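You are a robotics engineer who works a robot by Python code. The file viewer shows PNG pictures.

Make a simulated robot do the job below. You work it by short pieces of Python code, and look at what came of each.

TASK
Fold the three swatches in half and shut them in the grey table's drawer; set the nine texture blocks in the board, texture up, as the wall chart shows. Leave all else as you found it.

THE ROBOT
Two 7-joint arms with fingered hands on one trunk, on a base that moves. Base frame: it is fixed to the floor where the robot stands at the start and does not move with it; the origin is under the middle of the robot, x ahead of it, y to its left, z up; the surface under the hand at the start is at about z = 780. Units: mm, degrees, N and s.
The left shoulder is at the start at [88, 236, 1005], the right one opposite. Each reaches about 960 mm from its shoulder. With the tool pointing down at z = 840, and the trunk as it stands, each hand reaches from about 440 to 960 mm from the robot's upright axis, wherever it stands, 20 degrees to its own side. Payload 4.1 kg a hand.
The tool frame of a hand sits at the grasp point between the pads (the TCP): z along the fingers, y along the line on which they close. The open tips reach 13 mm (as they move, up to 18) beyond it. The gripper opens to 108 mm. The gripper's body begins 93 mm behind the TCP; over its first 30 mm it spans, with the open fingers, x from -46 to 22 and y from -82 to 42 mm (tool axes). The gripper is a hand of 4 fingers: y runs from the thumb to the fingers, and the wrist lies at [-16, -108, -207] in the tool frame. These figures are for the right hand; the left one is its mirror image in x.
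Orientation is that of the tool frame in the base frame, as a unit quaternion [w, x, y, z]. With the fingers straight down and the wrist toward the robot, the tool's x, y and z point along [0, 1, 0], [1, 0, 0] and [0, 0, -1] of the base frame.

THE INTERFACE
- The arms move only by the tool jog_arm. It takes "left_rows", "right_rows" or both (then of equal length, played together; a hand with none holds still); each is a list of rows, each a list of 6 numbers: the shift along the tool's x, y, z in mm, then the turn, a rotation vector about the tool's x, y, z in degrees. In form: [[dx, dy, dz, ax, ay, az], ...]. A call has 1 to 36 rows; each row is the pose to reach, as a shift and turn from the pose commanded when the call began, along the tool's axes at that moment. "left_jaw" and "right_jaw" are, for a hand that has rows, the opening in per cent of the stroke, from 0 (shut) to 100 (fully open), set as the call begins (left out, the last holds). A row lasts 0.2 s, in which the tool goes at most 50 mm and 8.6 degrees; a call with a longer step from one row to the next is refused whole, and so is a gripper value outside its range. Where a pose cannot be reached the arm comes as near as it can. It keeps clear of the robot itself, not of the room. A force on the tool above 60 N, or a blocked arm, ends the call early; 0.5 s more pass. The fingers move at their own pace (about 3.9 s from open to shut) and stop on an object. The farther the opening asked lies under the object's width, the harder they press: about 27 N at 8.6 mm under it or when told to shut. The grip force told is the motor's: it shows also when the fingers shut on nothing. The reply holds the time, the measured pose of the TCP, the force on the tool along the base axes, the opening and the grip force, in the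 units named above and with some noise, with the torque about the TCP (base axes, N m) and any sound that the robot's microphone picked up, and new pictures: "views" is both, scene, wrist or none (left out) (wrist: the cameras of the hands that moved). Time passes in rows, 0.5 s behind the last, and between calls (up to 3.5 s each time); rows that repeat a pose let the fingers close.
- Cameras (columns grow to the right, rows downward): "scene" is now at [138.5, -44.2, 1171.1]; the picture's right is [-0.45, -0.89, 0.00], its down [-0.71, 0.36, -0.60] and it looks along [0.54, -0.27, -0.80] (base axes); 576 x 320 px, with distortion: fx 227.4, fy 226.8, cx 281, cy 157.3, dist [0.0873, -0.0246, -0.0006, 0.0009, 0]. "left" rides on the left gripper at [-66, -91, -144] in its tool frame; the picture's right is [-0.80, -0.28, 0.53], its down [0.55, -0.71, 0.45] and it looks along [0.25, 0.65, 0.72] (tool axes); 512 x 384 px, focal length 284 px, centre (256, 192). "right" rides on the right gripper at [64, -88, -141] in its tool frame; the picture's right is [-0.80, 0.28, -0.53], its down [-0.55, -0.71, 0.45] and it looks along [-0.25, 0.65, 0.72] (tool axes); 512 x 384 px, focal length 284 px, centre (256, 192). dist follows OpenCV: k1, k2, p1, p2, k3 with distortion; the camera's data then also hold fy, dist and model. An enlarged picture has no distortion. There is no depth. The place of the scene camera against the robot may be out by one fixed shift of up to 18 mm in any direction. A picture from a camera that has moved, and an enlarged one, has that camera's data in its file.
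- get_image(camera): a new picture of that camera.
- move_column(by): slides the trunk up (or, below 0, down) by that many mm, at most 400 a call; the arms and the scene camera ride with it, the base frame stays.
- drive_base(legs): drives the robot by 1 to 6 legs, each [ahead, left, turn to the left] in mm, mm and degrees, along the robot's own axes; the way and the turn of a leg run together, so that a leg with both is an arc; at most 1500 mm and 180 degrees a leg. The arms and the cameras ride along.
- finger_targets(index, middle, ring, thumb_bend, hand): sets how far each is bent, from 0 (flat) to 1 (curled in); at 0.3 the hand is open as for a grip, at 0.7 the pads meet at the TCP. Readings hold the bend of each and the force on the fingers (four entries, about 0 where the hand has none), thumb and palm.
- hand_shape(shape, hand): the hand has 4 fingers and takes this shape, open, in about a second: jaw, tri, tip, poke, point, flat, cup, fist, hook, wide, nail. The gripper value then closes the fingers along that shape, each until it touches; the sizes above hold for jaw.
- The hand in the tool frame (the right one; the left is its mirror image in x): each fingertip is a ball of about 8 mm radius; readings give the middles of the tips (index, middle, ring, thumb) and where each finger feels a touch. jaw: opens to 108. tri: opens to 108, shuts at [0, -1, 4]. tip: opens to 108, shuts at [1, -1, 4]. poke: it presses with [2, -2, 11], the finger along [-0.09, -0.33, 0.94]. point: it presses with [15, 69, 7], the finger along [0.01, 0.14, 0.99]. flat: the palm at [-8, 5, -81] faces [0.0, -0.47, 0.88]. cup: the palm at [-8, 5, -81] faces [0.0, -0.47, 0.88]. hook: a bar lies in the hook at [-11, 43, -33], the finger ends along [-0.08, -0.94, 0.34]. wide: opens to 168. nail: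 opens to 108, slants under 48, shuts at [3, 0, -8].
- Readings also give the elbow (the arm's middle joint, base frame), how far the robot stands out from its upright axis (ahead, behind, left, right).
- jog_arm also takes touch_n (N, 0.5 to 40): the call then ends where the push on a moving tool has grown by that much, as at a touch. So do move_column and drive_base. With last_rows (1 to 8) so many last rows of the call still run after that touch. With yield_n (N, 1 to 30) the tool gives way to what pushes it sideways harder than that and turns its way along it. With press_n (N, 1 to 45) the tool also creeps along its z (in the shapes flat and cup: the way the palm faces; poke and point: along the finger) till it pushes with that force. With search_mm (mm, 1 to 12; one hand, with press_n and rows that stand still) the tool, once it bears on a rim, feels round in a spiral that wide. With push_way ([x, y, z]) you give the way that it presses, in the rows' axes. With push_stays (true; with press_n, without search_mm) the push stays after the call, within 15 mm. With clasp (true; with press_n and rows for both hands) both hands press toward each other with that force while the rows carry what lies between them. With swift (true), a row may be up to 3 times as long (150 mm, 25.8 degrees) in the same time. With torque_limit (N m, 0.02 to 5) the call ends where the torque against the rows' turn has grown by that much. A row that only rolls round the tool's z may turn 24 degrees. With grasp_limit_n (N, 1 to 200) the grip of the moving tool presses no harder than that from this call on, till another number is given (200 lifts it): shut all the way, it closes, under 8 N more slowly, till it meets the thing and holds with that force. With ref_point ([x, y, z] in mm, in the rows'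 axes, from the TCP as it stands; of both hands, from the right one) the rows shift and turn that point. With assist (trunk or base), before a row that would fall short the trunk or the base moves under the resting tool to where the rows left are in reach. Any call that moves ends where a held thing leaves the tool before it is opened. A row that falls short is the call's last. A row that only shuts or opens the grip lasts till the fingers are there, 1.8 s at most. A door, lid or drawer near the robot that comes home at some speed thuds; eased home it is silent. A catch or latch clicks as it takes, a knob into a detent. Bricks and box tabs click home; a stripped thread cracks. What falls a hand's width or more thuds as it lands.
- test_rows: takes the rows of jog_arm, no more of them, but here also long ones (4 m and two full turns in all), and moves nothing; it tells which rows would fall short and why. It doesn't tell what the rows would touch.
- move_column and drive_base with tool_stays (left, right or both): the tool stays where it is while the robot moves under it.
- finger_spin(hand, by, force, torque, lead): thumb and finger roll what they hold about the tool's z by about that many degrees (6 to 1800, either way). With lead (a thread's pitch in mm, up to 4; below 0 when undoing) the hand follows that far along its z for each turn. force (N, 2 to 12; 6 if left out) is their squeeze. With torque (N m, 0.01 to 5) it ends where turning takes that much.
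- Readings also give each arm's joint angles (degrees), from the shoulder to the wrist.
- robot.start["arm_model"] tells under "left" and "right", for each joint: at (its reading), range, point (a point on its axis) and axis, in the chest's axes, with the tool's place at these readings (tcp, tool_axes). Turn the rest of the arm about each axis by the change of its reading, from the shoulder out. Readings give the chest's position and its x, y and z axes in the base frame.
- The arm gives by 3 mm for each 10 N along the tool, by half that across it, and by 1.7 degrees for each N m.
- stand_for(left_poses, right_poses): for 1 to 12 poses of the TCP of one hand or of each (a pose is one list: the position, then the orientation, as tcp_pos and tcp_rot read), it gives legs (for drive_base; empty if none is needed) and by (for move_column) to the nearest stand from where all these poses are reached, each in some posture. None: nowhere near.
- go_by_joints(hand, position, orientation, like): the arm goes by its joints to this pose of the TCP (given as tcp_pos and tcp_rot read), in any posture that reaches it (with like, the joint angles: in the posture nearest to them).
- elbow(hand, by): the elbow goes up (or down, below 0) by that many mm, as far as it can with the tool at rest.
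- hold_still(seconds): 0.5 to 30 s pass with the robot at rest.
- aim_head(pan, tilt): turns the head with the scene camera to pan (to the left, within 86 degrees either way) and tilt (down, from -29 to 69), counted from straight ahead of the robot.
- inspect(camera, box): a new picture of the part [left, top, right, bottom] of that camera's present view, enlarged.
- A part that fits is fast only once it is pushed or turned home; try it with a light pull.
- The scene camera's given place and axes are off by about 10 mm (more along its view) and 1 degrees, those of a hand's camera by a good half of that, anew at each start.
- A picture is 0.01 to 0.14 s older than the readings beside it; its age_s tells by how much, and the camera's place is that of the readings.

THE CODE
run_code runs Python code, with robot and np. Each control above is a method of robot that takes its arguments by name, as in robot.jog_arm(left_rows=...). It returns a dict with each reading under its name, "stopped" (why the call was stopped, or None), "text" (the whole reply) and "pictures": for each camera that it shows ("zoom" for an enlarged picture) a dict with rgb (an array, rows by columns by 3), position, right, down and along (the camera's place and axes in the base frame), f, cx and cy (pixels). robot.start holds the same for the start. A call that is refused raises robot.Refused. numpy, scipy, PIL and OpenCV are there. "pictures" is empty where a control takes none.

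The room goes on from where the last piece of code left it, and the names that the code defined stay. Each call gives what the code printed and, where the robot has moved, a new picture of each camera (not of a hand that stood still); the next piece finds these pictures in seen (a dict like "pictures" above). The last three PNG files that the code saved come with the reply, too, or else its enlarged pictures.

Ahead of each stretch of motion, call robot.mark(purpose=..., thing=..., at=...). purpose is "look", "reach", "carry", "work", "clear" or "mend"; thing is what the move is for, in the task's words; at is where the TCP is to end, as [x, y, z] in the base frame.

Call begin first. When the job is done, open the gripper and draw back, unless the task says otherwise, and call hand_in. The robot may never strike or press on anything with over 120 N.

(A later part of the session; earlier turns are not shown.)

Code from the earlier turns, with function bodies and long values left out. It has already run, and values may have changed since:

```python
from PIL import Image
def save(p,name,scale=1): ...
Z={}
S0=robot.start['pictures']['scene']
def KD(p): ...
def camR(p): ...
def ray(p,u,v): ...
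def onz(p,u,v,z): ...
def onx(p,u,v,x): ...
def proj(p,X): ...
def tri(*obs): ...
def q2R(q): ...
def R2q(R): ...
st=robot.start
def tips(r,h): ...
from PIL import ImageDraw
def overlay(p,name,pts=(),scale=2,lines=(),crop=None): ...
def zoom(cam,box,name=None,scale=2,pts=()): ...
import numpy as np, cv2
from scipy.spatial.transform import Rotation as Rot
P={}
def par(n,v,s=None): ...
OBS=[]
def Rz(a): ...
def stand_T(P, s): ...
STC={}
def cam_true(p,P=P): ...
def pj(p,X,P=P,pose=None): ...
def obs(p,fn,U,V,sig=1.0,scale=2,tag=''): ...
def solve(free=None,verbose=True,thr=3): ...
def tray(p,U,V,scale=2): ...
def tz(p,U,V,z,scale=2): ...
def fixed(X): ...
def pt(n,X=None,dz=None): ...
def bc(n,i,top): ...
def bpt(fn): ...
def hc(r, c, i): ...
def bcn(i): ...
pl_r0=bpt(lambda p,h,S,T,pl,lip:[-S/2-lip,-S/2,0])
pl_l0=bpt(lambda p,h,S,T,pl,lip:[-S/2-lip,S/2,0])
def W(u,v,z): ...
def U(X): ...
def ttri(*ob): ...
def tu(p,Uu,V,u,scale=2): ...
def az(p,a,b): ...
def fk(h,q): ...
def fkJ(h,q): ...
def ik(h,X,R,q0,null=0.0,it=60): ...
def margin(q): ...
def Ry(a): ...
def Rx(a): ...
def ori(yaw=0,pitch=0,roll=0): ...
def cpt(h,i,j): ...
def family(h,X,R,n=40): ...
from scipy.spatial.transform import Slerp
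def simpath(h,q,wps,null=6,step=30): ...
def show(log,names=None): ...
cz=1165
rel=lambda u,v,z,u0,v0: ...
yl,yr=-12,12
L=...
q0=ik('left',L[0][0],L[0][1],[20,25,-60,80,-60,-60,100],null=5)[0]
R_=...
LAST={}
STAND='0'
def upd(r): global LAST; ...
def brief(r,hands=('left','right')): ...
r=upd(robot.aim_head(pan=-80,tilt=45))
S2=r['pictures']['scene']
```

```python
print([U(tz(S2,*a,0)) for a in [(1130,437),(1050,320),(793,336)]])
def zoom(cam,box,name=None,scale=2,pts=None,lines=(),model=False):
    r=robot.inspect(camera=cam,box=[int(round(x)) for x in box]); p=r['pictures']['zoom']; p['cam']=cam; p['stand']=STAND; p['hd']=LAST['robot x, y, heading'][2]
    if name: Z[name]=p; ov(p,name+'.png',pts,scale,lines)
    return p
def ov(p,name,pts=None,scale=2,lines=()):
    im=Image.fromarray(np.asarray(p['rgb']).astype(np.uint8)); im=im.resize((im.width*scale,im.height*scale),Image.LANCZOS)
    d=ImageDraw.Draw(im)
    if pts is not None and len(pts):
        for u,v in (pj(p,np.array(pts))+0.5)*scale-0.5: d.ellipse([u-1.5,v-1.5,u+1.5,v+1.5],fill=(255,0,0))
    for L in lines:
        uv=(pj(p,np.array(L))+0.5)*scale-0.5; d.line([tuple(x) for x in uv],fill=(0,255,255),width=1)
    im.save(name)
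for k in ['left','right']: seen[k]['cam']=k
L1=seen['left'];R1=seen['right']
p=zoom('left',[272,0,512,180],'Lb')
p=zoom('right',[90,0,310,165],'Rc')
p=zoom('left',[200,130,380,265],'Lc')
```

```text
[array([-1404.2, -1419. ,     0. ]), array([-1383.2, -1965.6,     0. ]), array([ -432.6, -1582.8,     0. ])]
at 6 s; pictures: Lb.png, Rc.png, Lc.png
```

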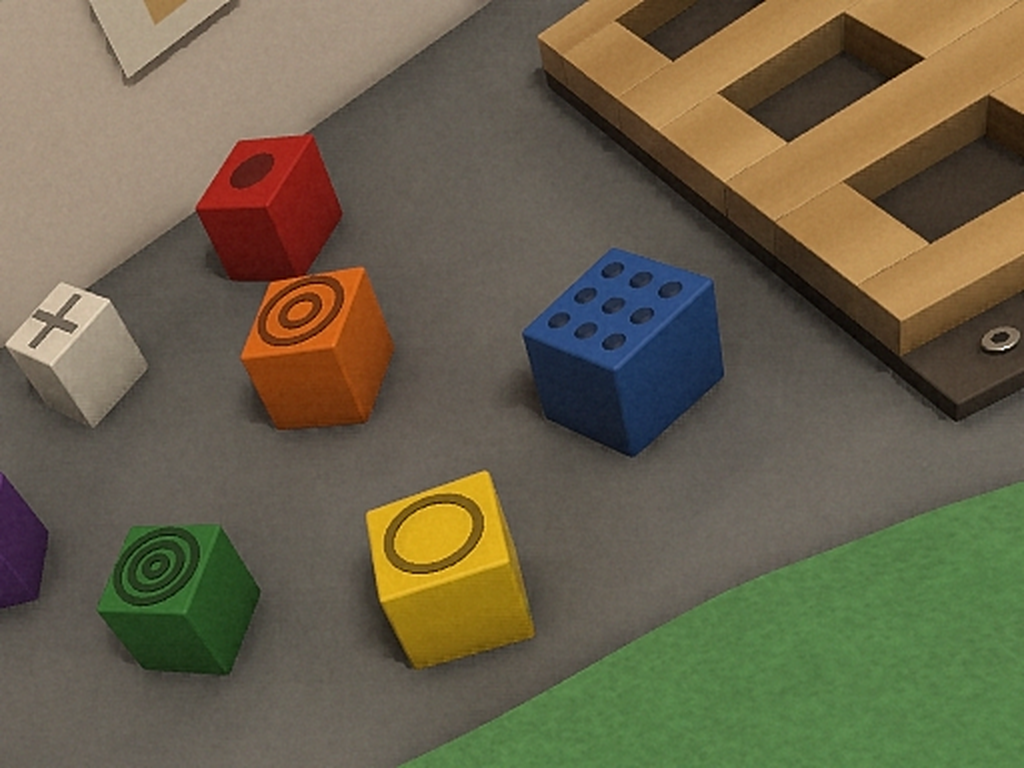

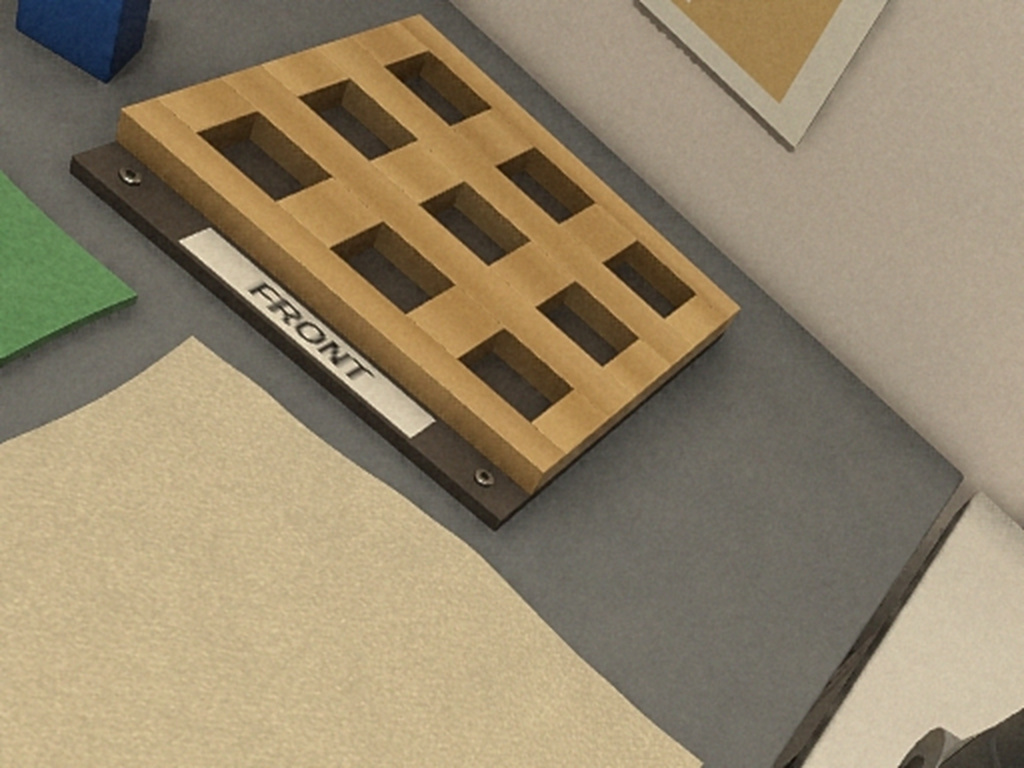

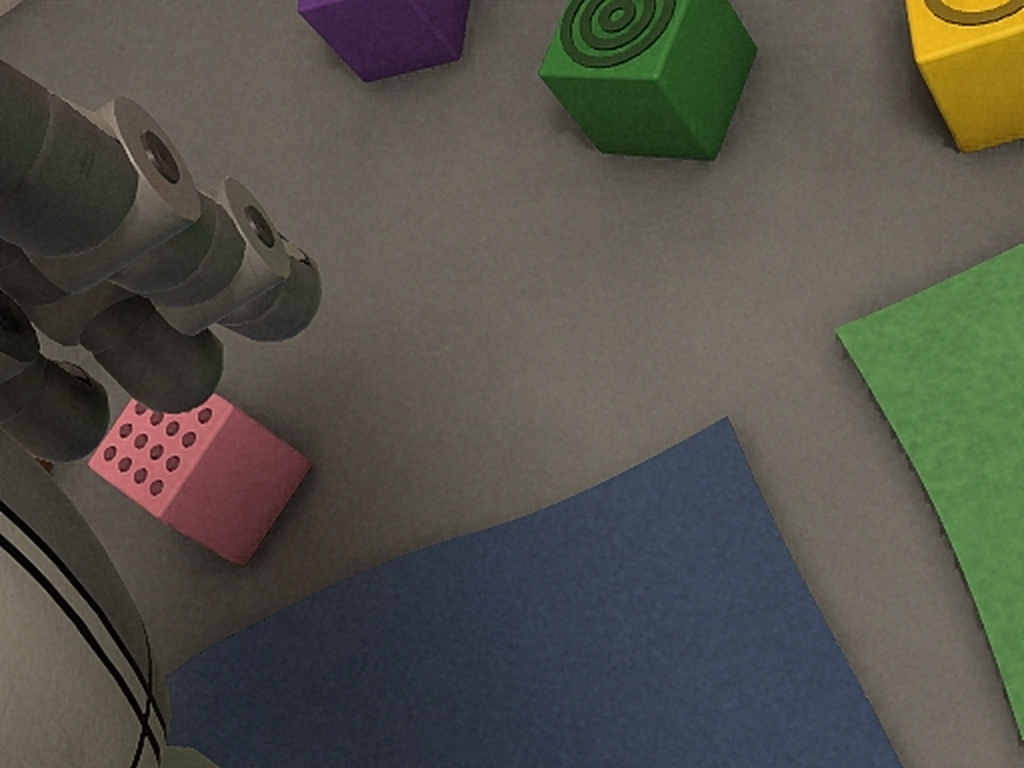

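```python
Lb=Z['Lb'];Rc=Z['Rc'];Lc=Z['Lc']
for n,i,t,u,v in [('green',0,1,98,611),('green',1,1,191,614),('green',2,1,219,524),('green',3,1,132,525),('green',0,0,145,670),('green',1,0,231,675),('green',2,0,261,593),
 ('yellow',0,1,381,600),('yellow',1,1,515,558),('yellow',2,1,487,470),('yellow',3,1,365,512),('yellow',0,0,414,668),('yellow',1,0,535,637),
 ('orange',0,1,242,357),('orange',1,1,336,349),('orange',2,1,364,266),('orange',3,1,270,281),('orange',0,0,277,429),('orange',1,0,367,423),('orange',2,0,395,346),
 ('blue',3,1,524,334),('blue',0,1,618,371),('blue',1,1,712,278),('blue',2,1,612,247),('blue',3,0,545,416),('blue',0,0,634,457),('blue',1,0,725,376),
 ('red',3,1,197,208),('red',0,1,271,208),('red',1,1,312,134),('red',2,1,241,139),('red',3,0,230,279),('red',1,0,343,214),
 ('white',3,1,5,345),('white',0,1,51,366),('white',1,1,109,300),('white',2,1,62,282),('white',0,0,92,427),('white',1,0,148,367)]:
    obs(Lb,bc(n,i,t),u,v,1.0,tag='Lb'+n+str(i)+str(t))
obs(Lb,bcn(0),901,322,1,tag='Lbb');obs(Lb,bcn(3),538,37,1,tag='Lbb');obs(Lb,pl_l0,957,420,1,tag='Lbpl')
for a,(u,v) in [((2,0,3),(845,183)),((2,0,0),(930,243)),((2,0,2),(989,95)),((1,0,3),(719,93)),((1,0,0),(787,143)),((1,0,1),(924,59)),((1,0,2),(845,14)),((0,0,0),(674,61)),((0,0,3),(616,21))]: obs(Lb,hc(*a),u,v,1,tag='Lbh%s'%(a,))
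for i,(u,v) in enumerate([(122,108),(542,474),(741,309),(420,15)]): obs(Rc,bcn(i),u,v,1,tag='Rcb')
for (r_,c_),cs in {(2,0):[(196,133),(277,202),(333,176),(254,112)],(2,2):[(457,358),(531,422),(574,387),(501,329)],(1,1):[(420,205),(489,265),(531,240),(464,181)],(0,0):[(385,68),(451,125),(493,107),(428,51)],(0,2):[(603,264),(665,318),(696,294),(637,241)]}.items():
    for i,(u,v) in enumerate(cs): obs(Rc,hc(r_,c_,i),u,v,1,tag='Rch%d%d'%(r_,c_))
obs(Rc,pl_r0,496,530,1,tag='Rcpl');obs(Rc,pl_l0,71,174,1,tag='Rcpl');obs(Rc,pt('tFR',dz=0),963,477,1.5,tag='RctFR');obs(Rc,pt('beFL',dz=1),192,336,1,tag='RcbeFL');obs(Rc,pt('grFR',dz=3),136,295,1,tag='RcgrFR')
obs(Rc,bc('blue',0,0),17,31,1,tag='Rcblue');obs(Rc,bc('blue',1,0),106,82,1,tag='Rcblue')
obs(Lc,pt('grFL',dz=3),836,330,1,tag='LcgrFL');obs(Lc,pt('blFR',dz=1),727,417,1,tag='LcblFR')
obs(R1,pt('beNR',dz=1),159,272,.6,scale=1,tag='R1');obs(R1,pt('beFR',dz=1),241,165,.6,scale=1,tag='R1')
X=np.array([tz(Lc,u,v,816) for u,v in [(162,516),(218,394),(88,464)]]); print(X)
par('pink',[*((X[1]+X[2])/2)[:2],np.degrees(np.arctan2(*(X[2]-X[0])[1::-1]))])
for i,t,u,v in [(0,1,162,516),(1,1,219,394),(3,1,88,464),(0,0,243,567),(1,0,312,465)]: obs(Lc,bc('pink',i,t),u,v,1,tag='pink')
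obs(Lc,fixed(tips(LAST,'left')[1]),170,360,5,tag='Lcmid');obs(Lc,fixed(tips(LAST,'left')[2]),56,410,5,tag='Lcring');obs(Lc,fixed(tips(LAST,'left')[0]),272,292,5,tag='Lcidx')
SD=solve()
np.set_printoptions(precision=2)
for n in P: print(n,P[n],SD[n])
np.set_printoptions(precision=1)
```

```text
[[852.  174.5 816. ]
 [876.5 148.  816. ]
 [883.2 192.8 816. ]]
rms 0.8116611571474904
  bad Lbyellow11 [514.5 557.5] [-3.   1.1]
  bad pink [218.5 393.5] [6.  4.7]
scene_t [  0.16  -3.81 -15.53] [4.51 2.82 2.08]
scene_s [ 1.47 -2.   14.53] [1.94 4.44 3.55]
scene_r [ 0.52 -0.07  0.36] [0.08 0.1  0.06]
left_t [ 1.66 -2.48 -5.61] [0.72 0.66 1.26]
left_r [-0.12 -1.1   0.22] [0.09 0.08 0.1 ]
right_t [ -0.41  -5.22 -17.12] [1.   0.92 1.4 ]
right_r [0.54 0.22 0.69] [0.1  0.08 0.1 ]
zt [779.02] [1.01]
blk [35.01 38.52] [0.13 0.16]
purple [992.69  59.28 -31.11] [1.59 0.88 0.64]
green [901.88   7.08 -46.87] [1.27 0.72 0.43]
yellow [844.5  -63.14 -22.66] [1.17 0.65 0.47]
white [1057.53  -15.24   17.04] [1.65 0.89 0.67]
orange [964.44 -83.22 -46.71] [1.4  0.75 0.62]
red [1053.21 -109.25   30.29] [1.66 0.87 0.85]
blue [ 878.35 -142.58   11.73] [1.25 0.66 0.5 ]
board [ 918.   -302.5    -7.08] [1.42 0.69 0.11]
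bdim [ 64.08  37.81 203.78  20.72   6.82  23.41] [0.16 0.18 0.47 0.32 0.45 0.49]
tFR [1055.33 -569.79] [2.65 1.44]
tNR [ 466.2  -496.99] [1.27 1.26]
beNR [ 490.07 -473.68] [1.03 0.96]
beFR [ 738.43 -507.02] [1.45 0.91]
beFL [ 770.02 -259.81] [1.26 0.74]
beNL [ 519.76 -226.04] [1.29 1.15]
grFL [811.91   7.14] [1.22 0.71]
grFR [ 767.62 -239.03] [1.36 0.78]
grNL [561.29  51.16] [1.56 1.11]
grNR [ 520.83 -194.24] [1.31 1.21]
blFR [807.42  39.25] [1.16 0.7 ]
blNR [559.6   73.85] [1.72 1.24]
blNL [590.91 318.29] [2.01 1.67]
blFL [841.23 287.09] [3.16 1.82]
dBR [ 483.03 -433.45  641.16] [1.41 1.36 2.43]
pink [875.45 169.5   31.05] [1.28 0.81 1.04]
at 6 s; pictures: none, as the robot has not moved
```

```python
OBS[:]=[o for o in OBS if not (o[4]=='pink' and abs(o[2][0]*2-218.5)<1)]
TH=-7.1; RT=Rz(TH)
def leg_to(u,v,hd=None):
    x,y,h=LAST['robot x, y, heading']; hd=TH if hd is None else hd
    d=Rz(-h)@(W(u,v,0)-np.array([x,y,0])); th=np.radians(hd-h)
    if abs(th)<1e-4: return [float(d[0]),float(d[1]),0.]
    M=np.array([[np.sin(th),-(1-np.cos(th))],[1-np.cos(th),np.sin(th)]])/th
    a=np.linalg.solve(M,d[:2]); return [float(a[0]),float(a[1]),float(hd-h)]
def drive(u,v,name,hd=None,**k):
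    global STAND
    lg=leg_to(u,v,hd); print('leg',np.round(lg,1))
    r=robot.drive_base(legs=[lg],**k); STAND=name; upd(r)
    x,y,h=r['robot x, y, heading']; STC[name]=np.array([x,y,0.]); par('st_'+name,[0,0,0],[15,15,1.5])
    print('base uv',U([x,y,0])[:2],h,'stands out',r['stands out']); return r
robot.mark(purpose='reach',thing='drawer handle',at=list(W(450,-70,966)))
r=upd(robot.aim_head(pan=0,tilt=48))
S3=r['pictures']['scene']; save(S3,'s3.png',2)
r=drive(-220,-220,'a'); brief(r)
S4=r['pictures']['scene']; save(S4,'s4.png',2)
```

```text
leg [-232.3 -202.8   -7.4]
base uv [-174.6 -170.8] -5.8 stands out [770.0, 290.0, 430.0, 620.0]
t 13.9 stopped stopped in leg 1: the robot was blocked (the scanner: something stands in the base's way); the commanded pose is now the measured one
  left uvz [512.1 -84.1 966.6] F [-0.8, -0.2, -0.5] open 107.5 grip 0.0 q [  58   28  -27   95 -149  100 -138] elb [ 242.2  183.3 1023. ]
  right uvz [ 291.1 -662.9  998.1] F [-0.8, -0.7, -0.6] open 108.0 grip 0.1 q [  3 136 -45 124  -8   2 129] elb [ -77.  -692.8 1426. ]
   ['stops so far: 1', "stopped in leg 1: the robot was blocked (the scanner: something stands in the base's way); the commanded pose is now the measured one"]
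at 14 s; pictures: scene, right, left, s3.png, s4.png
```

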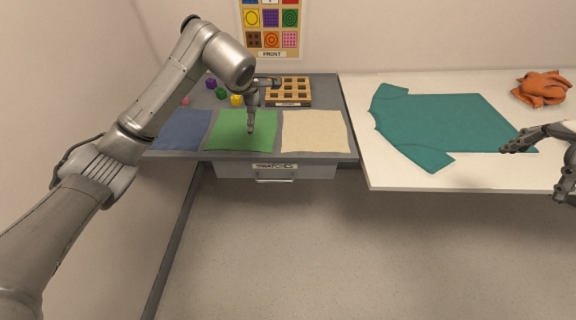

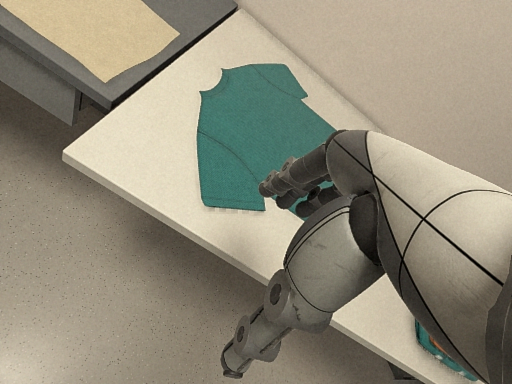

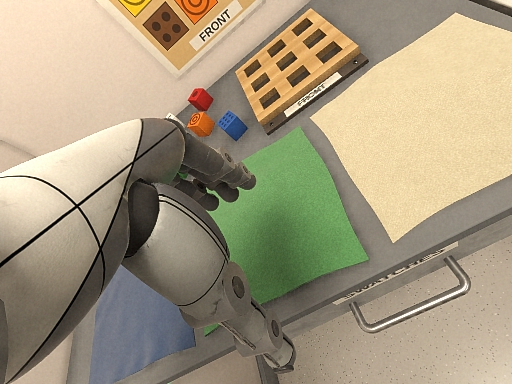

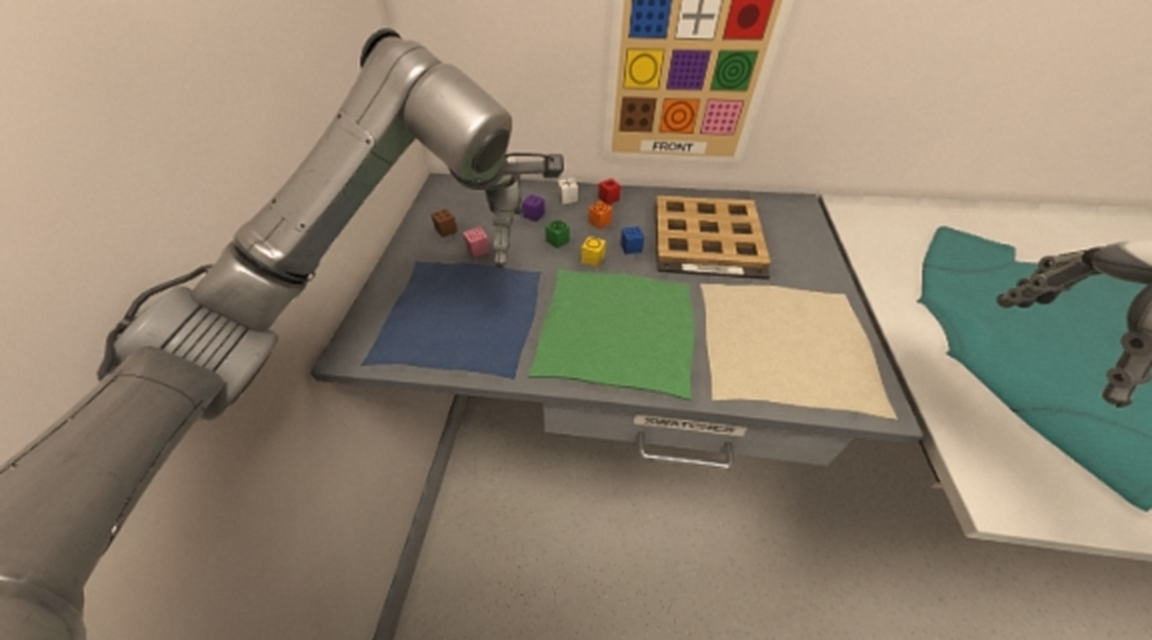

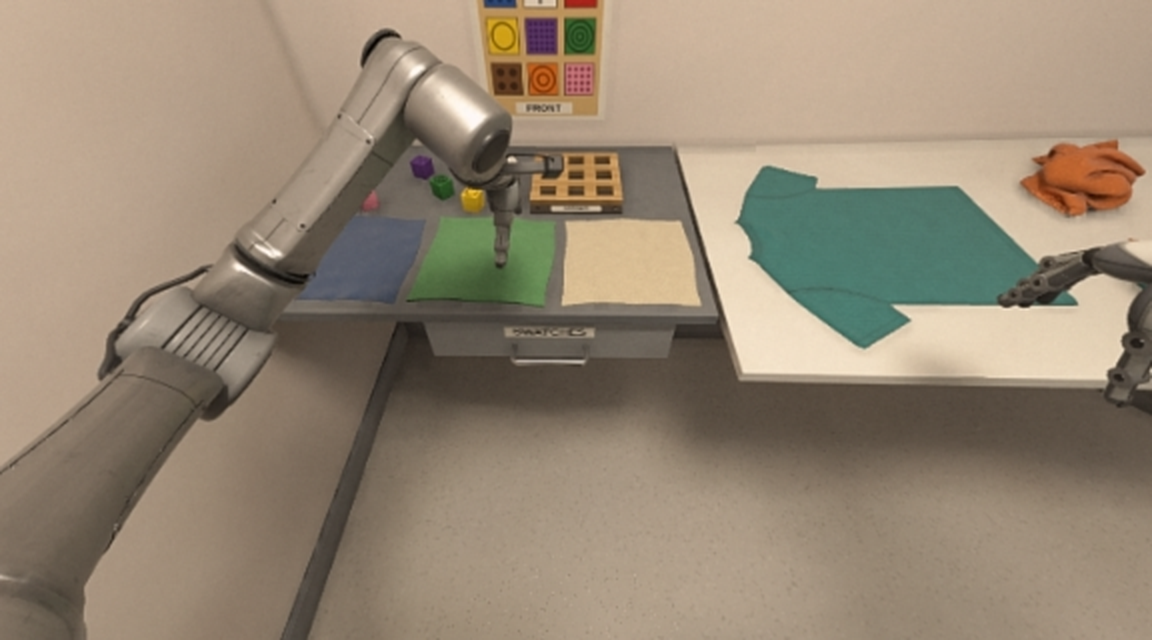

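```python
for k in ['left','right']: seen[k]['cam']=k; seen[k]['stand']=STAND
L2=seen['left'];R2=seen['right']
p=zoom('scene',[195,70,365,190],'Sa')
p=zoom('left',[310,215,490,350],'Ld')
p=zoom('left',[220,0,400,135],'Le')
```

```text
at 14 s; pictures: Sa.png, Ld.png, Le.png
```

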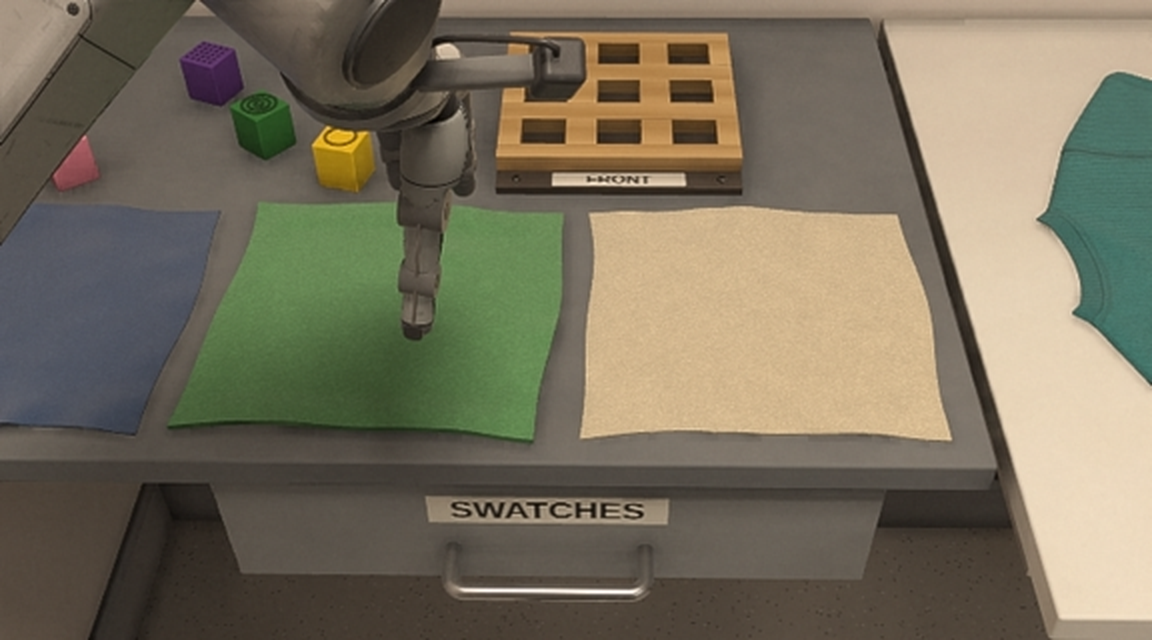

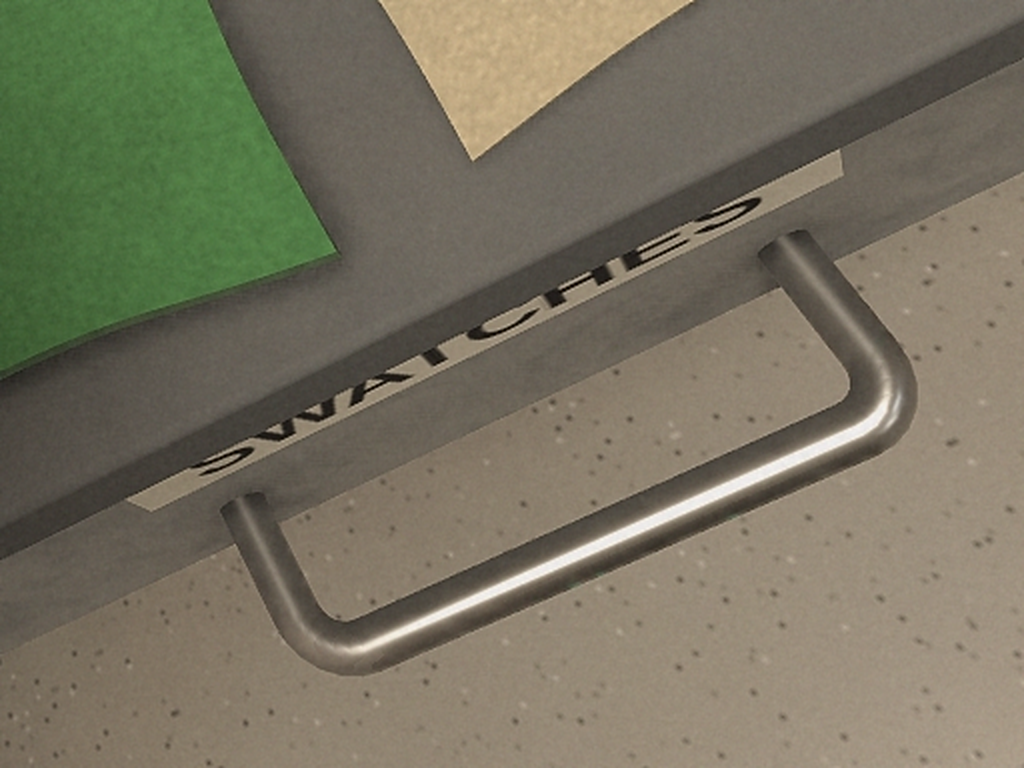

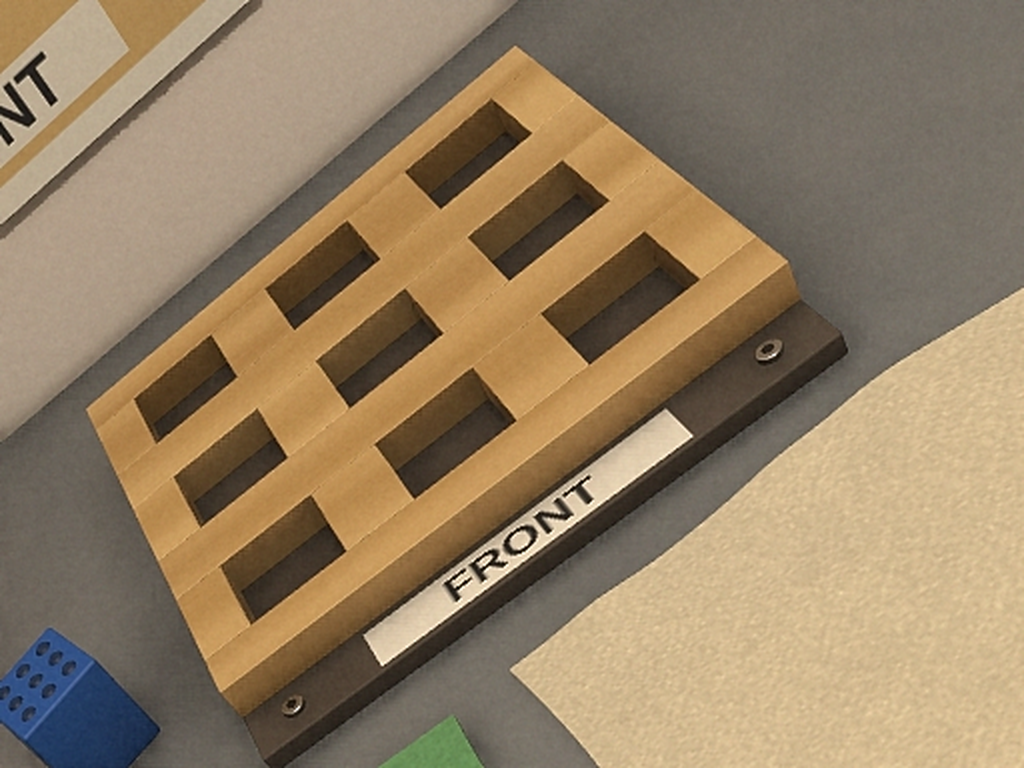

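```python
Sa=Z['Sa'];Ld=Z['Ld'];Le=Z['Le']
for i,(u,v) in enumerate([(221,692),(789,263),(515,45),(86,410)]): obs(Le,bcn(i),u,v,1,tag='Leb')
for (r_,c_),cs in {(2,0):[(252,624),(347,551),(313,496),(220,566)],(2,2):[(587,366),(699,281),(646,233),(541,315)],(1,1):[(348,407),(443,334),(407,289),(315,361)],(0,0):[(157,442),(237,376),(214,336),(134,399)],(0,2):[(440,208),(531,134),(492,99),(405,172)]}.items():
    for i,(u,v) in enumerate(cs): obs(Le,hc(r_,c_,i),u,v,1,tag='Leh%d%d'%(r_,c_))
obs(Le,pt('beFL',dz=1),511,669,1,tag='Le');obs(Le,pt('grFR',dz=3),454,716,1,tag='Le')
obs(Ld,pt('beNL',dz=1),473,161,1,tag='Ld');obs(Ld,pt('grNR',dz=3),335,252,1,tag='Ld')
for n,dz,u,v in [('blNR',1,136,432),('blFR',1,221,212),('grNL',3,168,425),('grNR',3,532,438),('grFR',3,564,213),('grFL',3,259,204),('beNL',1,580,439),('beNR',1,951,440),('beFR',1,896,215),('beFL',1,589,213),('tFR',0,869,19),('tNR',0,997,469)]: obs(Sa,pt(n,dz=dz),u,v,0.8,tag='Sa'+n)
for i,(u,v) in [(0,(497,157)),(1,(743,158)),(2,(727,33)),(3,(510,33))]: obs(Sa,bcn(i),u,v,.8,tag='Sab')
obs(Sa,pt('dBR'),862,578,1,tag='Sa'); f=pt('dBL',W(535,98,640)); obs(Sa,f,241,573,1,tag='dBL');obs(Z['drw'],f,111,626,1,tag='dBL');obs(S0,f,386,374,.7,tag='dBL')
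f=pt('postL',W(535,-66,668)); obs(Sa,f,452,549,1,tag='postL');obs(Ld,f,243,503,1.5,tag='postL');obs(Z['drw'],f,431,580,1.5,tag='postL')
f=pt('postR',W(535,-207,668)); obs(Sa,f,644,551,1,tag='postR');obs(Ld,f,783,243,1.5,tag='postR');obs(Z['drw'],f,709,575,1.5,tag='postR')
for n,dz,u,v in [('blNL',1,363,364),('blNR',1,515,376),('blFR',1,541,272),('blFL',1,416,263),('grNL',3,530,375),('grNR',3,691,395),('grFR',3,692,283),('grFL',3,558,271),('beNL',1,712,399),('beNR',1,896,416),('beFR',1,846,294),('beFL',1,701,283)]: obs(S3,pt(n,dz=dz),u,v,0.5,tag='S3'+n)
for n,u,v in [('beNR',106,82),('beFR',179,35)]: obs(R2,pt(n,dz=1),u,v,.6,scale=1,tag='R2'+n)
SD=solve()
np.set_printoptions(precision=2)
for n in ['scene_t','scene_s','scene_r','left_t','left_r','right_t','right_r','zt','blk','board','bdim','st_a']: print(n,P[n],SD[n])
np.set_printoptions(precision=1)
for n in ['postL','postR','dBL','dBR']: print(n,U(P[n]),SD[n])
zb=(P['postL'][2]+P['postR'][2])/2
print('bar',U(tz(Ld,430,628,zb)),U(tz(Ld,800,468,zb)),U(tz(Sa,548,594,zb)),'width',U(tz(Ld,600,527,zb))-U(tz(Ld,620,573,zb)))
for n in ['tNR','beNR','beFR','beFL','beNL','grNR','grFR','grFL','grNL','blNR','blFR','blFL','blNL']: print(n,U([*P[n],0])[:2])
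print('brown',U(tz(S3,442,216,817)),'table left',U(tz(S3,312,373,779)),U(tz(S3,430,175,779)),'wall',U(tz(S3,392,640,0)),U(tz(S3,466,400,0)))
```

```text
rms 0.7455547541163802
  bad Lbyellow11 [514.5 557.5] [-3.1  1.2]
  bad S3grNR [690.5 394.5] [0.  1.6]
scene_t [  2.44  -4.17 -16.61] [1.96 1.19 0.6 ]
scene_s [ 2.73  0.39 13.43] [1.01 1.83 1.39]
scene_r [ 0.53 -0.04  0.38] [0.06 0.07 0.03]
left_t [ 1.37 -3.   -6.08] [0.65 0.62 1.19]
left_r [-0.21 -1.02  0.27] [0.07 0.06 0.06]
right_t [ -0.8   -5.38 -17.51] [0.88 0.87 1.3 ]
right_r [0.52 0.24 0.7 ] [0.08 0.07 0.08]
zt [779.42] [0.98]
blk [34.95 38.45] [0.12 0.16]
board [ 917.14 -302.48   -7.1 ] [1.23 0.65 0.08]
bdim [ 63.97  37.79 203.57  20.69   6.75  23.44] [0.14 0.16 0.4  0.3  0.44 0.47]
st_a [ 0.46 -1.07 -0.04] [0.55 1.2  0.07]
postL [533.2 -66.  671. ] [1.6 1.  3.1]
postR [ 533.7 -207.5  669.9] [1.5 1.1 3.2]
dBL [530.6  96.1 643.4] [5.6 1.5 8.3]
dBR [ 532.5 -370.1  641.5] [1.3 1.2 2.3]
bar [491.3 -93.  670.5] [ 490.9 -181.3  670.5] [ 494.  -137.1  670.5] width [ 9.9 -1.7  0. ]
tNR [ 522.7 -434.9]
beNR [ 544.7 -409. ]
beFR [ 794.3 -411.5]
beFL [ 795.6 -162.8]
beNL [ 543.5 -159.8]
grNR [ 539.9 -128.1]
grFR [ 791.  -142.3]
grFL [804.  107.2]
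grNL [550.7 120.1]
blNR [546.4 142.2]
blFR [795.8 138.4]
blFL [795.4 387.5]
blNL [546.2 388.2]
brown [899.7 359.3 817. ] table left [521.2 459.2 779. ] [1108.7  459.5  779. ] wall [284.3 456.4   0. ] [953.5 460.    0. ]
at 14 s; pictures: none, as the robot has not moved
```

```python
def chest(r=None):
    r=r or LAST; return np.array(r['chest position']),Rot.from_matrix(np.array(r['chest axes']).T).as_matrix()
def told(X,R=None):
    A,b=stand_T(P,STAND); X=A.T@(np.array(X,float)-b)
    return X if R is None else (X,A.T@R)
def world(X):
    A,b=stand_T(P,STAND); return (A@np.array(X,float).T).T+b
def pose(u,v,z,yaw=0,pitch=0,roll=0): return told(W(u,v,z),RT@ori(yaw,pitch,roll))
def tochest(X,R): c,C=chest(); return C.T@(X-c),C.T@R
def c2u(X): c,C=chest(); return U(world((C@np.array(X).T).T+c))
def sweep(h,q1,n=10):
    q0=np.array(LAST[h+'_joint angles'])
    for s in np.linspace(0,1,n+1):
        X,R,pts,_=fkJ(h,q0+(q1-q0)*s); print('  %.1f'%s,'tcp',np.round(c2u(X)),'wr',np.round(c2u(pts[5])),'elb',np.round(c2u(pts[3])))
Xc,Rc_=tochest(*pose(380,-110,900,0,35))
ql,e,pts=ik('left',Xc,Rc_,[20,25,-50,110,-20,-80,60],null=5); print(ql,e); sweep('left',ql)
Xc,Rc_=tochest(*pose(480,-430,920,15,0))
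qr,e,pts=ik('right',Xc,Rc_,[35,35,-50,110,25,-80,50],null=5); print(qr,e); sweep('right',qr)
```

```text
[ 20.4  18.5 -54.4 125.7 -35.  -84.   58.1] 0.0001471571879753215
  0.0 tcp [510. -85. 969.] wr [ 401.  -71. 1176.] elb [ 244.  182. 1023.]
  0.1 tcp [ 481. -189.  971.] wr [ 373.  -81. 1148.] elb [231. 181. 998.]
  0.2 tcp [ 430. -272. 1008.] wr [ 345.  -88. 1124.] elb [217. 180. 973.]
  0.3 tcp [ 379. -315. 1071.] wr [ 317.  -92. 1104.] elb [201. 179. 950.]
  0.4 tcp [ 351. -314. 1139.] wr [ 291.  -94. 1087.] elb [184. 177. 928.]
  0.5 tcp [ 353. -279. 1187.] wr [ 267.  -94. 1072.] elb [164. 175. 907.]
  0.6 tcp [ 379. -227. 1196.] wr [ 245.  -93. 1058.] elb [144. 172. 887.]
  0.7 tcp [ 412. -177. 1159.] wr [ 226.  -92. 1045.] elb [122. 169. 869.]
  0.8 tcp [ 430. -141. 1086.] wr [ 207.  -92. 1033.] elb [ 99. 166. 853.]
  0.9 tcp [ 421. -120.  993.] wr [ 190.  -92. 1020.] elb [ 75. 162. 838.]
  1.0 tcp [ 380. -110.  900.] wr [ 173.  -94. 1007.] elb [ 50. 158. 825.]
[ 38.5  55.9 -34.2 118.   47.  -77.9  41.4] 5.5810962315669285e-05
  0.0 tcp [ 289. -663. 1001.] wr [ 180. -682. 1208.] elb [ -76. -694. 1426.]
  0.1 tcp [ 333. -662. 1005.] wr [ 195. -683. 1192.] elb [ -79. -727. 1385.]
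  0.2 tcp [ 372. -662. 1007.] wr [ 212. -680. 1177.] elb [ -75. -753. 1341.]
  0.3 tcp [ 405. -660. 1006.] wr [ 231. -672. 1163.] elb [ -65. -773. 1294.]
  0.4 tcp [ 432. -654. 1000.] wr [ 252. -660. 1149.] elb [ -48. -785. 1247.]
  0.5 tcp [ 454. -641.  988.] wr [ 275. -643. 1138.] elb [ -26. -789. 1200.]
  0.6 tcp [ 472. -619.  972.] wr [ 298. -620. 1129.] elb [   1. -785. 1155.]
  0.7 tcp [ 484. -585.  954.] wr [ 321. -591. 1123.] elb [  32. -772. 1114.]
  0.8 tcp [ 490. -542.  938.] wr [ 343. -557. 1120.] elb [  66. -752. 1077.]
  0.9 tcp [ 489. -489.  926.] wr [ 363. -518. 1121.] elb [ 100. -724. 1046.]
  1.0 tcp [ 480. -430.  920.] wr [ 380. -474. 1127.] elb [ 135. -688. 1020.]
at 14 s; pictures: none, as the robot has not moved
```

```python
def gbj(h,X,R,seed):
    Xc,Rc_=tochest(X,R); q,e,_=ik(h,Xc,Rc_,seed,null=5); print('like',q,e)
    r=upd(robot.go_by_joints(hand=h,position=[float(x) for x in X],orientation=R2q(R),like=[float(x) for x in q])); return r
Xr,Rr=pose(630,-390,900,8,0)
q,e,_=ik('right',*tochest(Xr,Rr),[50,35,-50,80,35,-70,40],null=5); print(q,e); sweep('right',q,5)
robot.mark(purpose='reach',thing='beige swatch',at=list(Xr))
r=gbj('right',Xr,Rr,q); brief(r)
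Xl,Rl=pose(380,-125,830,0,45)
robot.mark(purpose='reach',thing='drawer handle',at=list(told(W(492,-137,670))))
r=gbj('left',Xl,Rl,[15,20,-55,110,-55,-75,85]); brief(r)
```

```text
[ 55.2  40.5 -43.9  83.8  43.3 -70.9  38.2] 1.6378736018128065e-05
  0.0 tcp [ 289. -663. 1001.] wr [ 180. -682. 1208.] elb [ -76. -694. 1426.]
  0.2 tcp [ 400. -704. 1019.] wr [ 229. -712. 1179.] elb [ -73. -762. 1323.]
  0.4 tcp [ 489. -723. 1008.] wr [ 296. -710. 1141.] elb [ -26. -788. 1212.]
  0.6 tcp [ 564. -685.  967.] wr [ 379. -664. 1109.] elb [  54. -765. 1118.]
  0.8 tcp [ 619. -569.  920.] wr [ 463. -567. 1095.] elb [ 149. -694. 1056.]
  1.0 tcp [ 630. -390.  900.] wr [ 525. -421. 1107.] elb [ 233. -584. 1035.]
like [ 55.6  41.  -44.8  83.9  43.8 -70.4  38.8] 1.5983313149252137e-05
t 18.1 stopped None
  left uvz [512.1 -83.6 966.6] F [-0.4, 2.3, -1.2] open 107.5 grip 0.1 q [  58   28  -27   95 -149  100 -138] elb [ 242.2  183.3 1023. ]
  right uvz [ 629.2 -389.1  900. ] F [-1.1, -0.6, -0.8] open 108.0 grip 0.0 q [ 55  41 -43  85  43 -71  39] elb [ 229.1 -585.2 1033. ]
   ['stops so far: 1']
like [ 14.8  21.3 -60.8 111.8 -54.9 -69.4  77.5] 3.6063364918801974e-05
t 23.0 stopped None
  left uvz [ 380.1 -123.6  830.2] F [0.6, 3.5, -0.1] open 107.8 grip 0.1 q [ 32  31 -79 114 -47 -86  92] elb [104.4 221.6 880. ]
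  right uvz [ 629.6 -388.7  900. ] F [-1.0, -1.4, 0.0] open 108.0 grip 0.0 q [ 55  41 -43  85  43 -71  38] elb [ 229.9 -584.  1033. ]
   ['stops so far: 1']
at 23 s; pictures: scene, right, left
```

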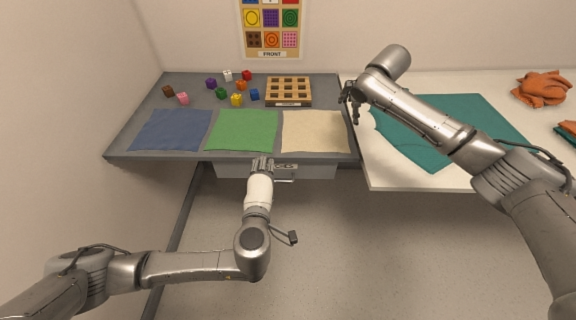

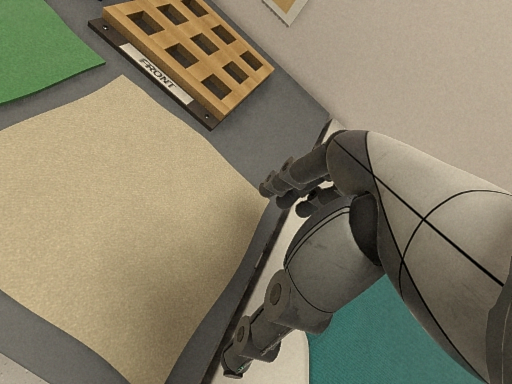

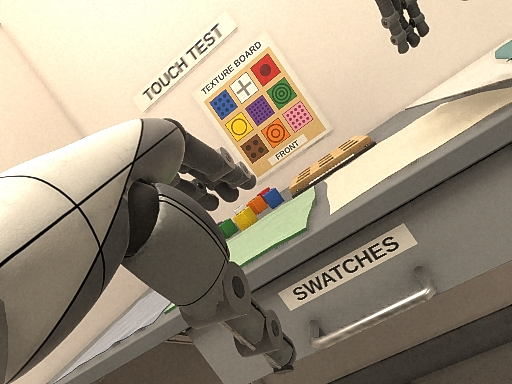

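```python
src3=r'''
def cur(h): return np.array(LAST[h+'_tcp_pos'],float),q2R(LAST[h+'_tcp_rot'])
def ang(A,B): return np.degrees(np.linalg.norm(Rot.from_matrix(A.T@B).as_rotvec()))
def dense(start,wps,rad=25.):
    ps=[start]+list(wps); Xs=[];Qs=[]
    for (a,A),(b,B) in zip(ps[:-1],ps[1:]):
        L=max(np.linalg.norm(b-a),ang(A,B)*5.5,1e-3); n=max(int(round(L)),1); s=np.arange(n)/n
        Xs.append(a+np.outer(s,b-a)); Qs.append(Slerp([0,1],Rot.from_matrix([A,B]))(s).as_quat())
    Xs.append(ps[-1][0][None]); Qs.append(Rot.from_matrix(ps[-1][1]).as_quat()[None])
    X=np.vstack(Xs);Q=np.vstack(Qs)
    for i in range(1,len(Q)):
        if Q[i]@Q[i-1]<0: Q[i]*=-1
    if len(wps)>1 and rad>0:
        Y=np.hstack([X,Q]); Yc=np.vstack([np.zeros(7),np.cumsum(Y,0)]); n=len(Y); Z_=Y.copy()
        for i in range(n):
            k=int(min(rad,i,n-1-i)); Z_[i]=(Yc[i+k+1]-Yc[i-k])/(2*k+1)
        X,Q=Z_[:,:3],Z_[:,3:]
    return X,Q
def prof(n,e0=True,e1=True):
    v=np.ones(n); 
    for i,w in enumerate([0.4,0.75]):
        if e0 and i<n: v[i]=min(v[i],w)
    for i,w in enumerate([0.25,0.55,0.8]):
        if e1 and i<n: v[n-1-i]=min(v[n-1-i],w)
    return np.cumsum(v)/v.sum()
def torows(start,poses):
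    X0,R0_=start
    return [[float(x) for x in np.concatenate([R0_.T@(X-X0),np.degrees(Rot.from_matrix(R0_.T@R).as_rotvec())])] for X,R in poses]
def plan(W_,step=35.,rad=25.,n=None,hold=0,e0=True,e1=True,start=None):
    D={h:dense((start or {}).get(h) or cur(h),w,rad) for h,w in W_.items()}
    if n is None:
        L=max(len(d[0]) for d in D.values()); n=1
        while np.diff(np.r_[0,prof(n,e0,e1)]).max()*L>step: n+=1
    s=prof(n,e0,e1); out={}
    for h,(X,Q) in D.items():
        f=s*(len(X)-1); i=np.minimum(f.astype(int),max(len(X)-2,0)); w=(f-i)[:,None]; j=np.minimum(i+1,len(X)-1)
        Xi=X[i]*(1-w)+X[j]*w; Qi=Q[i]*(1-w)+Q[j]*w
        ps=[(x,Rot.from_quat(q).as_matrix()) for x,q in zip(Xi,Qi)]; ps+=ps[-1:]*hold
        out[h+'_rows']=torows((start or {}).get(h) or cur(h),ps)
    return out
def move(W_,step=35.,rad=25.,n=None,hold=0,e0=True,e1=True,start=None,quiet=False,**k):
    rows=plan(W_,step,rad,n,hold,e0,e1,start)
    r=upd(robot.jog_arm(**rows,**k))
    if not quiet: print('rows',len(list(rows.values())[0])); brief(r,list(W_))
    return r
def test(W_,step=45.,rad=25.):
    r=robot.test_rows(**plan(W_,step,rad)); print(r['text']); return r
def fresh():
    for k,p in seen.items(): p['cam']=k; p['stand']=STAND; p['hd']=LAST['robot x, y, heading'][2]
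    return dict(seen)
'''
exec(src3); open('mot.py','w').write(src3)
V=fresh(); L3=V['left']; R3=V['right']; S5=V['scene']
p=zoom('left',[270,215,450,350],'Lf',pts=[P['postL'],P['postR']],lines=[[W(491.5,-80,670.5),W(491.5,-195,670.5)]])
p=zoom('scene',[150,62,310,150],'Sb')
test({'left':[pose(440,-145,705,0,55),pose(493,-145,670,0,55),pose(200,-145,670,0,55)]},rad=0)
```

```text
every row is in reach
left fingertips at the last pose, as now bent (base frame): [[217.0, -181.0, 717.0], [220.0, -162.0, 718.0], [219.0, -143.0, 720.0], [148.0, -156.0, 618.0]]
at 23 s; pictures: scene, Lf.png, Sb.png
```

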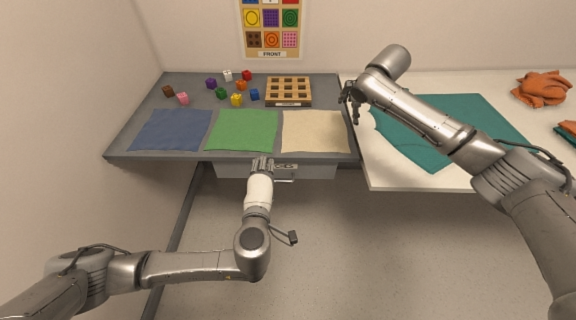

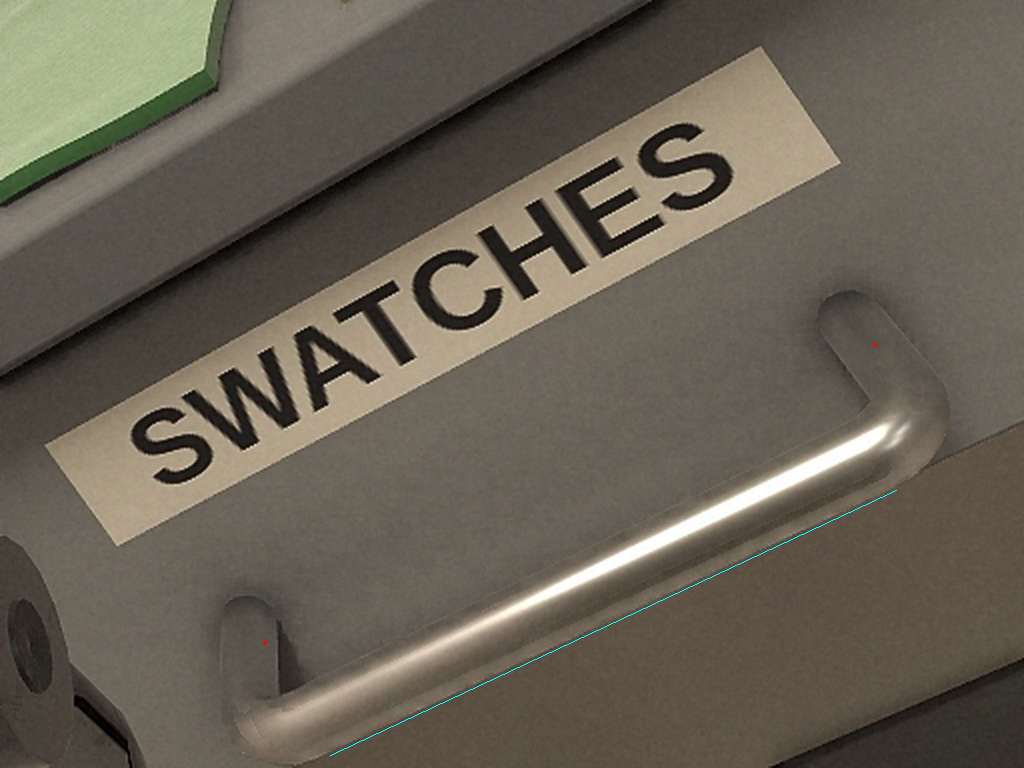

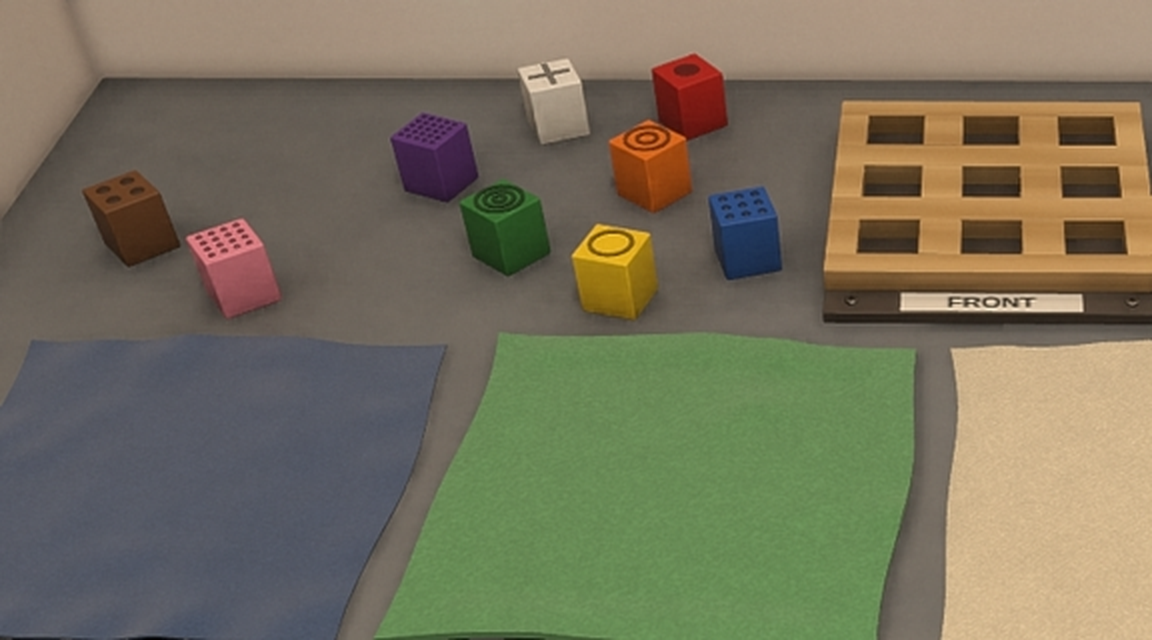

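```python
Lf=Z['Lf'];Sb=Z['Sb']
obs(Lf,pt('postL'),250,620,1.5,tag='Lfp');obs(Lf,pt('postR'),848,316,1.5,tag='Lfp');obs(Lf,pt('grNR',dz=3),206,69,2,tag='Lfg')
f=pt('labBL',W(533,-50,700)); obs(Lf,f,117,545,1,tag='lab');obs(Ld,f,152,512,1,tag='lab');obs(Sa,f,428,522,1,tag='lab');obs(Z['drw'],f,405,540,1,tag='lab')
f=pt('labBR',W(533,-220,700)); obs(Lf,f,840,162,1,tag='lab');obs(Ld,f,844,177,1,tag='lab');obs(Sa,f,667,525,1,tag='lab');obs(Z['drw'],f,751,533,1,tag='lab')
X=np.array([tz(Sb,u,v,818) for u,v in [(105,209),(158,193),(134,170),(82,187)]]); d=X[3]-X[0]+X[2]-X[1]
par('brown',[*X.mean(0)[:2],np.degrees(np.arctan2(d[1],d[0]))])
for i,(u,v) in enumerate([(105,209),(158,193),(134,170),(82,187)]): obs(Sb,bc('brown',i,1),u,v,1.2,tag='brown')
obs(Sb,bc('brown',0,0),129,265,1.2,tag='brownB');obs(Sb,bc('brown',1,0),180,247,1.2,tag='brownB')
for n,i,t,u,v in [('pink',0,1,204,262),('pink',1,1,261,248),('pink',2,1,243,219),('pink',3,1,186,233),('pink',0,0,226,317),('pink',1,0,280,302),('white',None,1,548,74),('red',None,1,688,69),('orange',None,1,648,138),('green',None,1,500,198),('yellow',None,1,611,243),('blue',None,1,742,203),('purple',None,1,431,129)]: obs(Sb,bc(n,i,t),u,v,1.0,tag='Sb'+n)
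obs(Sb,bcn(0),825,272,1,tag='Sbb');obs(Sb,bcn(3),841,101,1,tag='Sbb');obs(Sb,bcn(2),1139,103,1,tag='Sbb')
for n,dz,u,v in [('blFL',1,31,340),('blFR',1,446,346),('grFL',3,498,333),('grFR',3,916,349),('beFL',1,951,349)]: obs(Sb,pt(n,dz=dz),u,v,1,tag='Sb'+n)
for i,(u,v) in [(0,(104,7)),(1,(223,113)),(2,(274,68))]: obs(R3,bcn(i),u,v,.6,scale=1,tag='R3b')
obs(R3,pt('beFL',dz=1),123,75,.6,scale=1,tag='R3');obs(R3,pt('grFR',dz=3),105,62,.6,scale=1,tag='R3')
SD=solve()
np.set_printoptions(precision=2)
for n in ['scene_t','scene_s','scene_r','left_t','left_r','right_t','right_r','zt','blk','board','bdim','st_a']: print(n,P[n],SD[n])
np.set_printoptions(precision=1)
for n in ['postL','postR','dBL','dBR','labBL','labBR']: print(n,U(P[n]),SD[n])
zb=(P['postL'][2]+P['postR'][2])/2
print('bar',U(tz(Ld,430,628,zb)),U(tz(Ld,800,468,zb)),U(tz(Sa,548,594,zb)),U(tz(Lf,600,581,zb)))
```

```text
rms 0.7783607774527862
  bad Lbyellow11 [514.5 557.5] [-3.   1.2]
  bad S3grNR [690.5 394.5] [-0.1  1.8]
  bad R3b [208.  14.] [-2.5  0. ]
  bad R3 [246. 150.] [-1.6 -0.9]
scene_t [  2.09  -4.07 -16.87] [1.84 1.13 0.55]
scene_s [ 2.58  0.6  14.45] [0.89 1.69 1.27]
scene_r [0.52 0.03 0.41] [0.06 0.06 0.03]
left_t [ 0.97 -2.77 -8.48] [0.64 0.6  0.69]
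left_r [-0.18 -1.01  0.36] [0.06 0.05 0.05]
right_t [ -1.47  -5.93 -20.78] [0.81 0.75 0.98]
right_r [0.42 0.3  0.7 ] [0.07 0.07 0.07]
zt [781.48] [0.66]
blk [34.87 38.43] [0.12 0.16]
board [ 914.34 -302.18   -7.18] [0.78 0.64 0.07]
bdim [ 63.81  37.69 202.93  20.81   6.84  23.31] [0.11 0.15 0.32 0.28 0.44 0.46]
st_a [ 0.05 -1.12  0.  ] [0.41 0.94 0.05]
postL [529.7 -66.3 677.7] [1.  0.8 1. ]
postR [ 529.6 -206.1  678.3] [0.9 0.8 0.9]
dBL [530.8  96.3 643.3] [5.5 1.5 8.1]
dBR [ 530.5 -369.3  644.1] [1.2 1.2 2.1]
labBL [529.5 -51.5 707.3] [0.7 0.7 0.7]
labBR [ 529.1 -221.2  707.2] [0.7 0.7 0.6]
bar [488.3 -93.4 678. ] [ 487.8 -180.5  678. ] [ 488.4 -137.5  678. ] [ 490.3 -142.3  678. ]
at 23 s; pictures: none, as the robot has not moved
```

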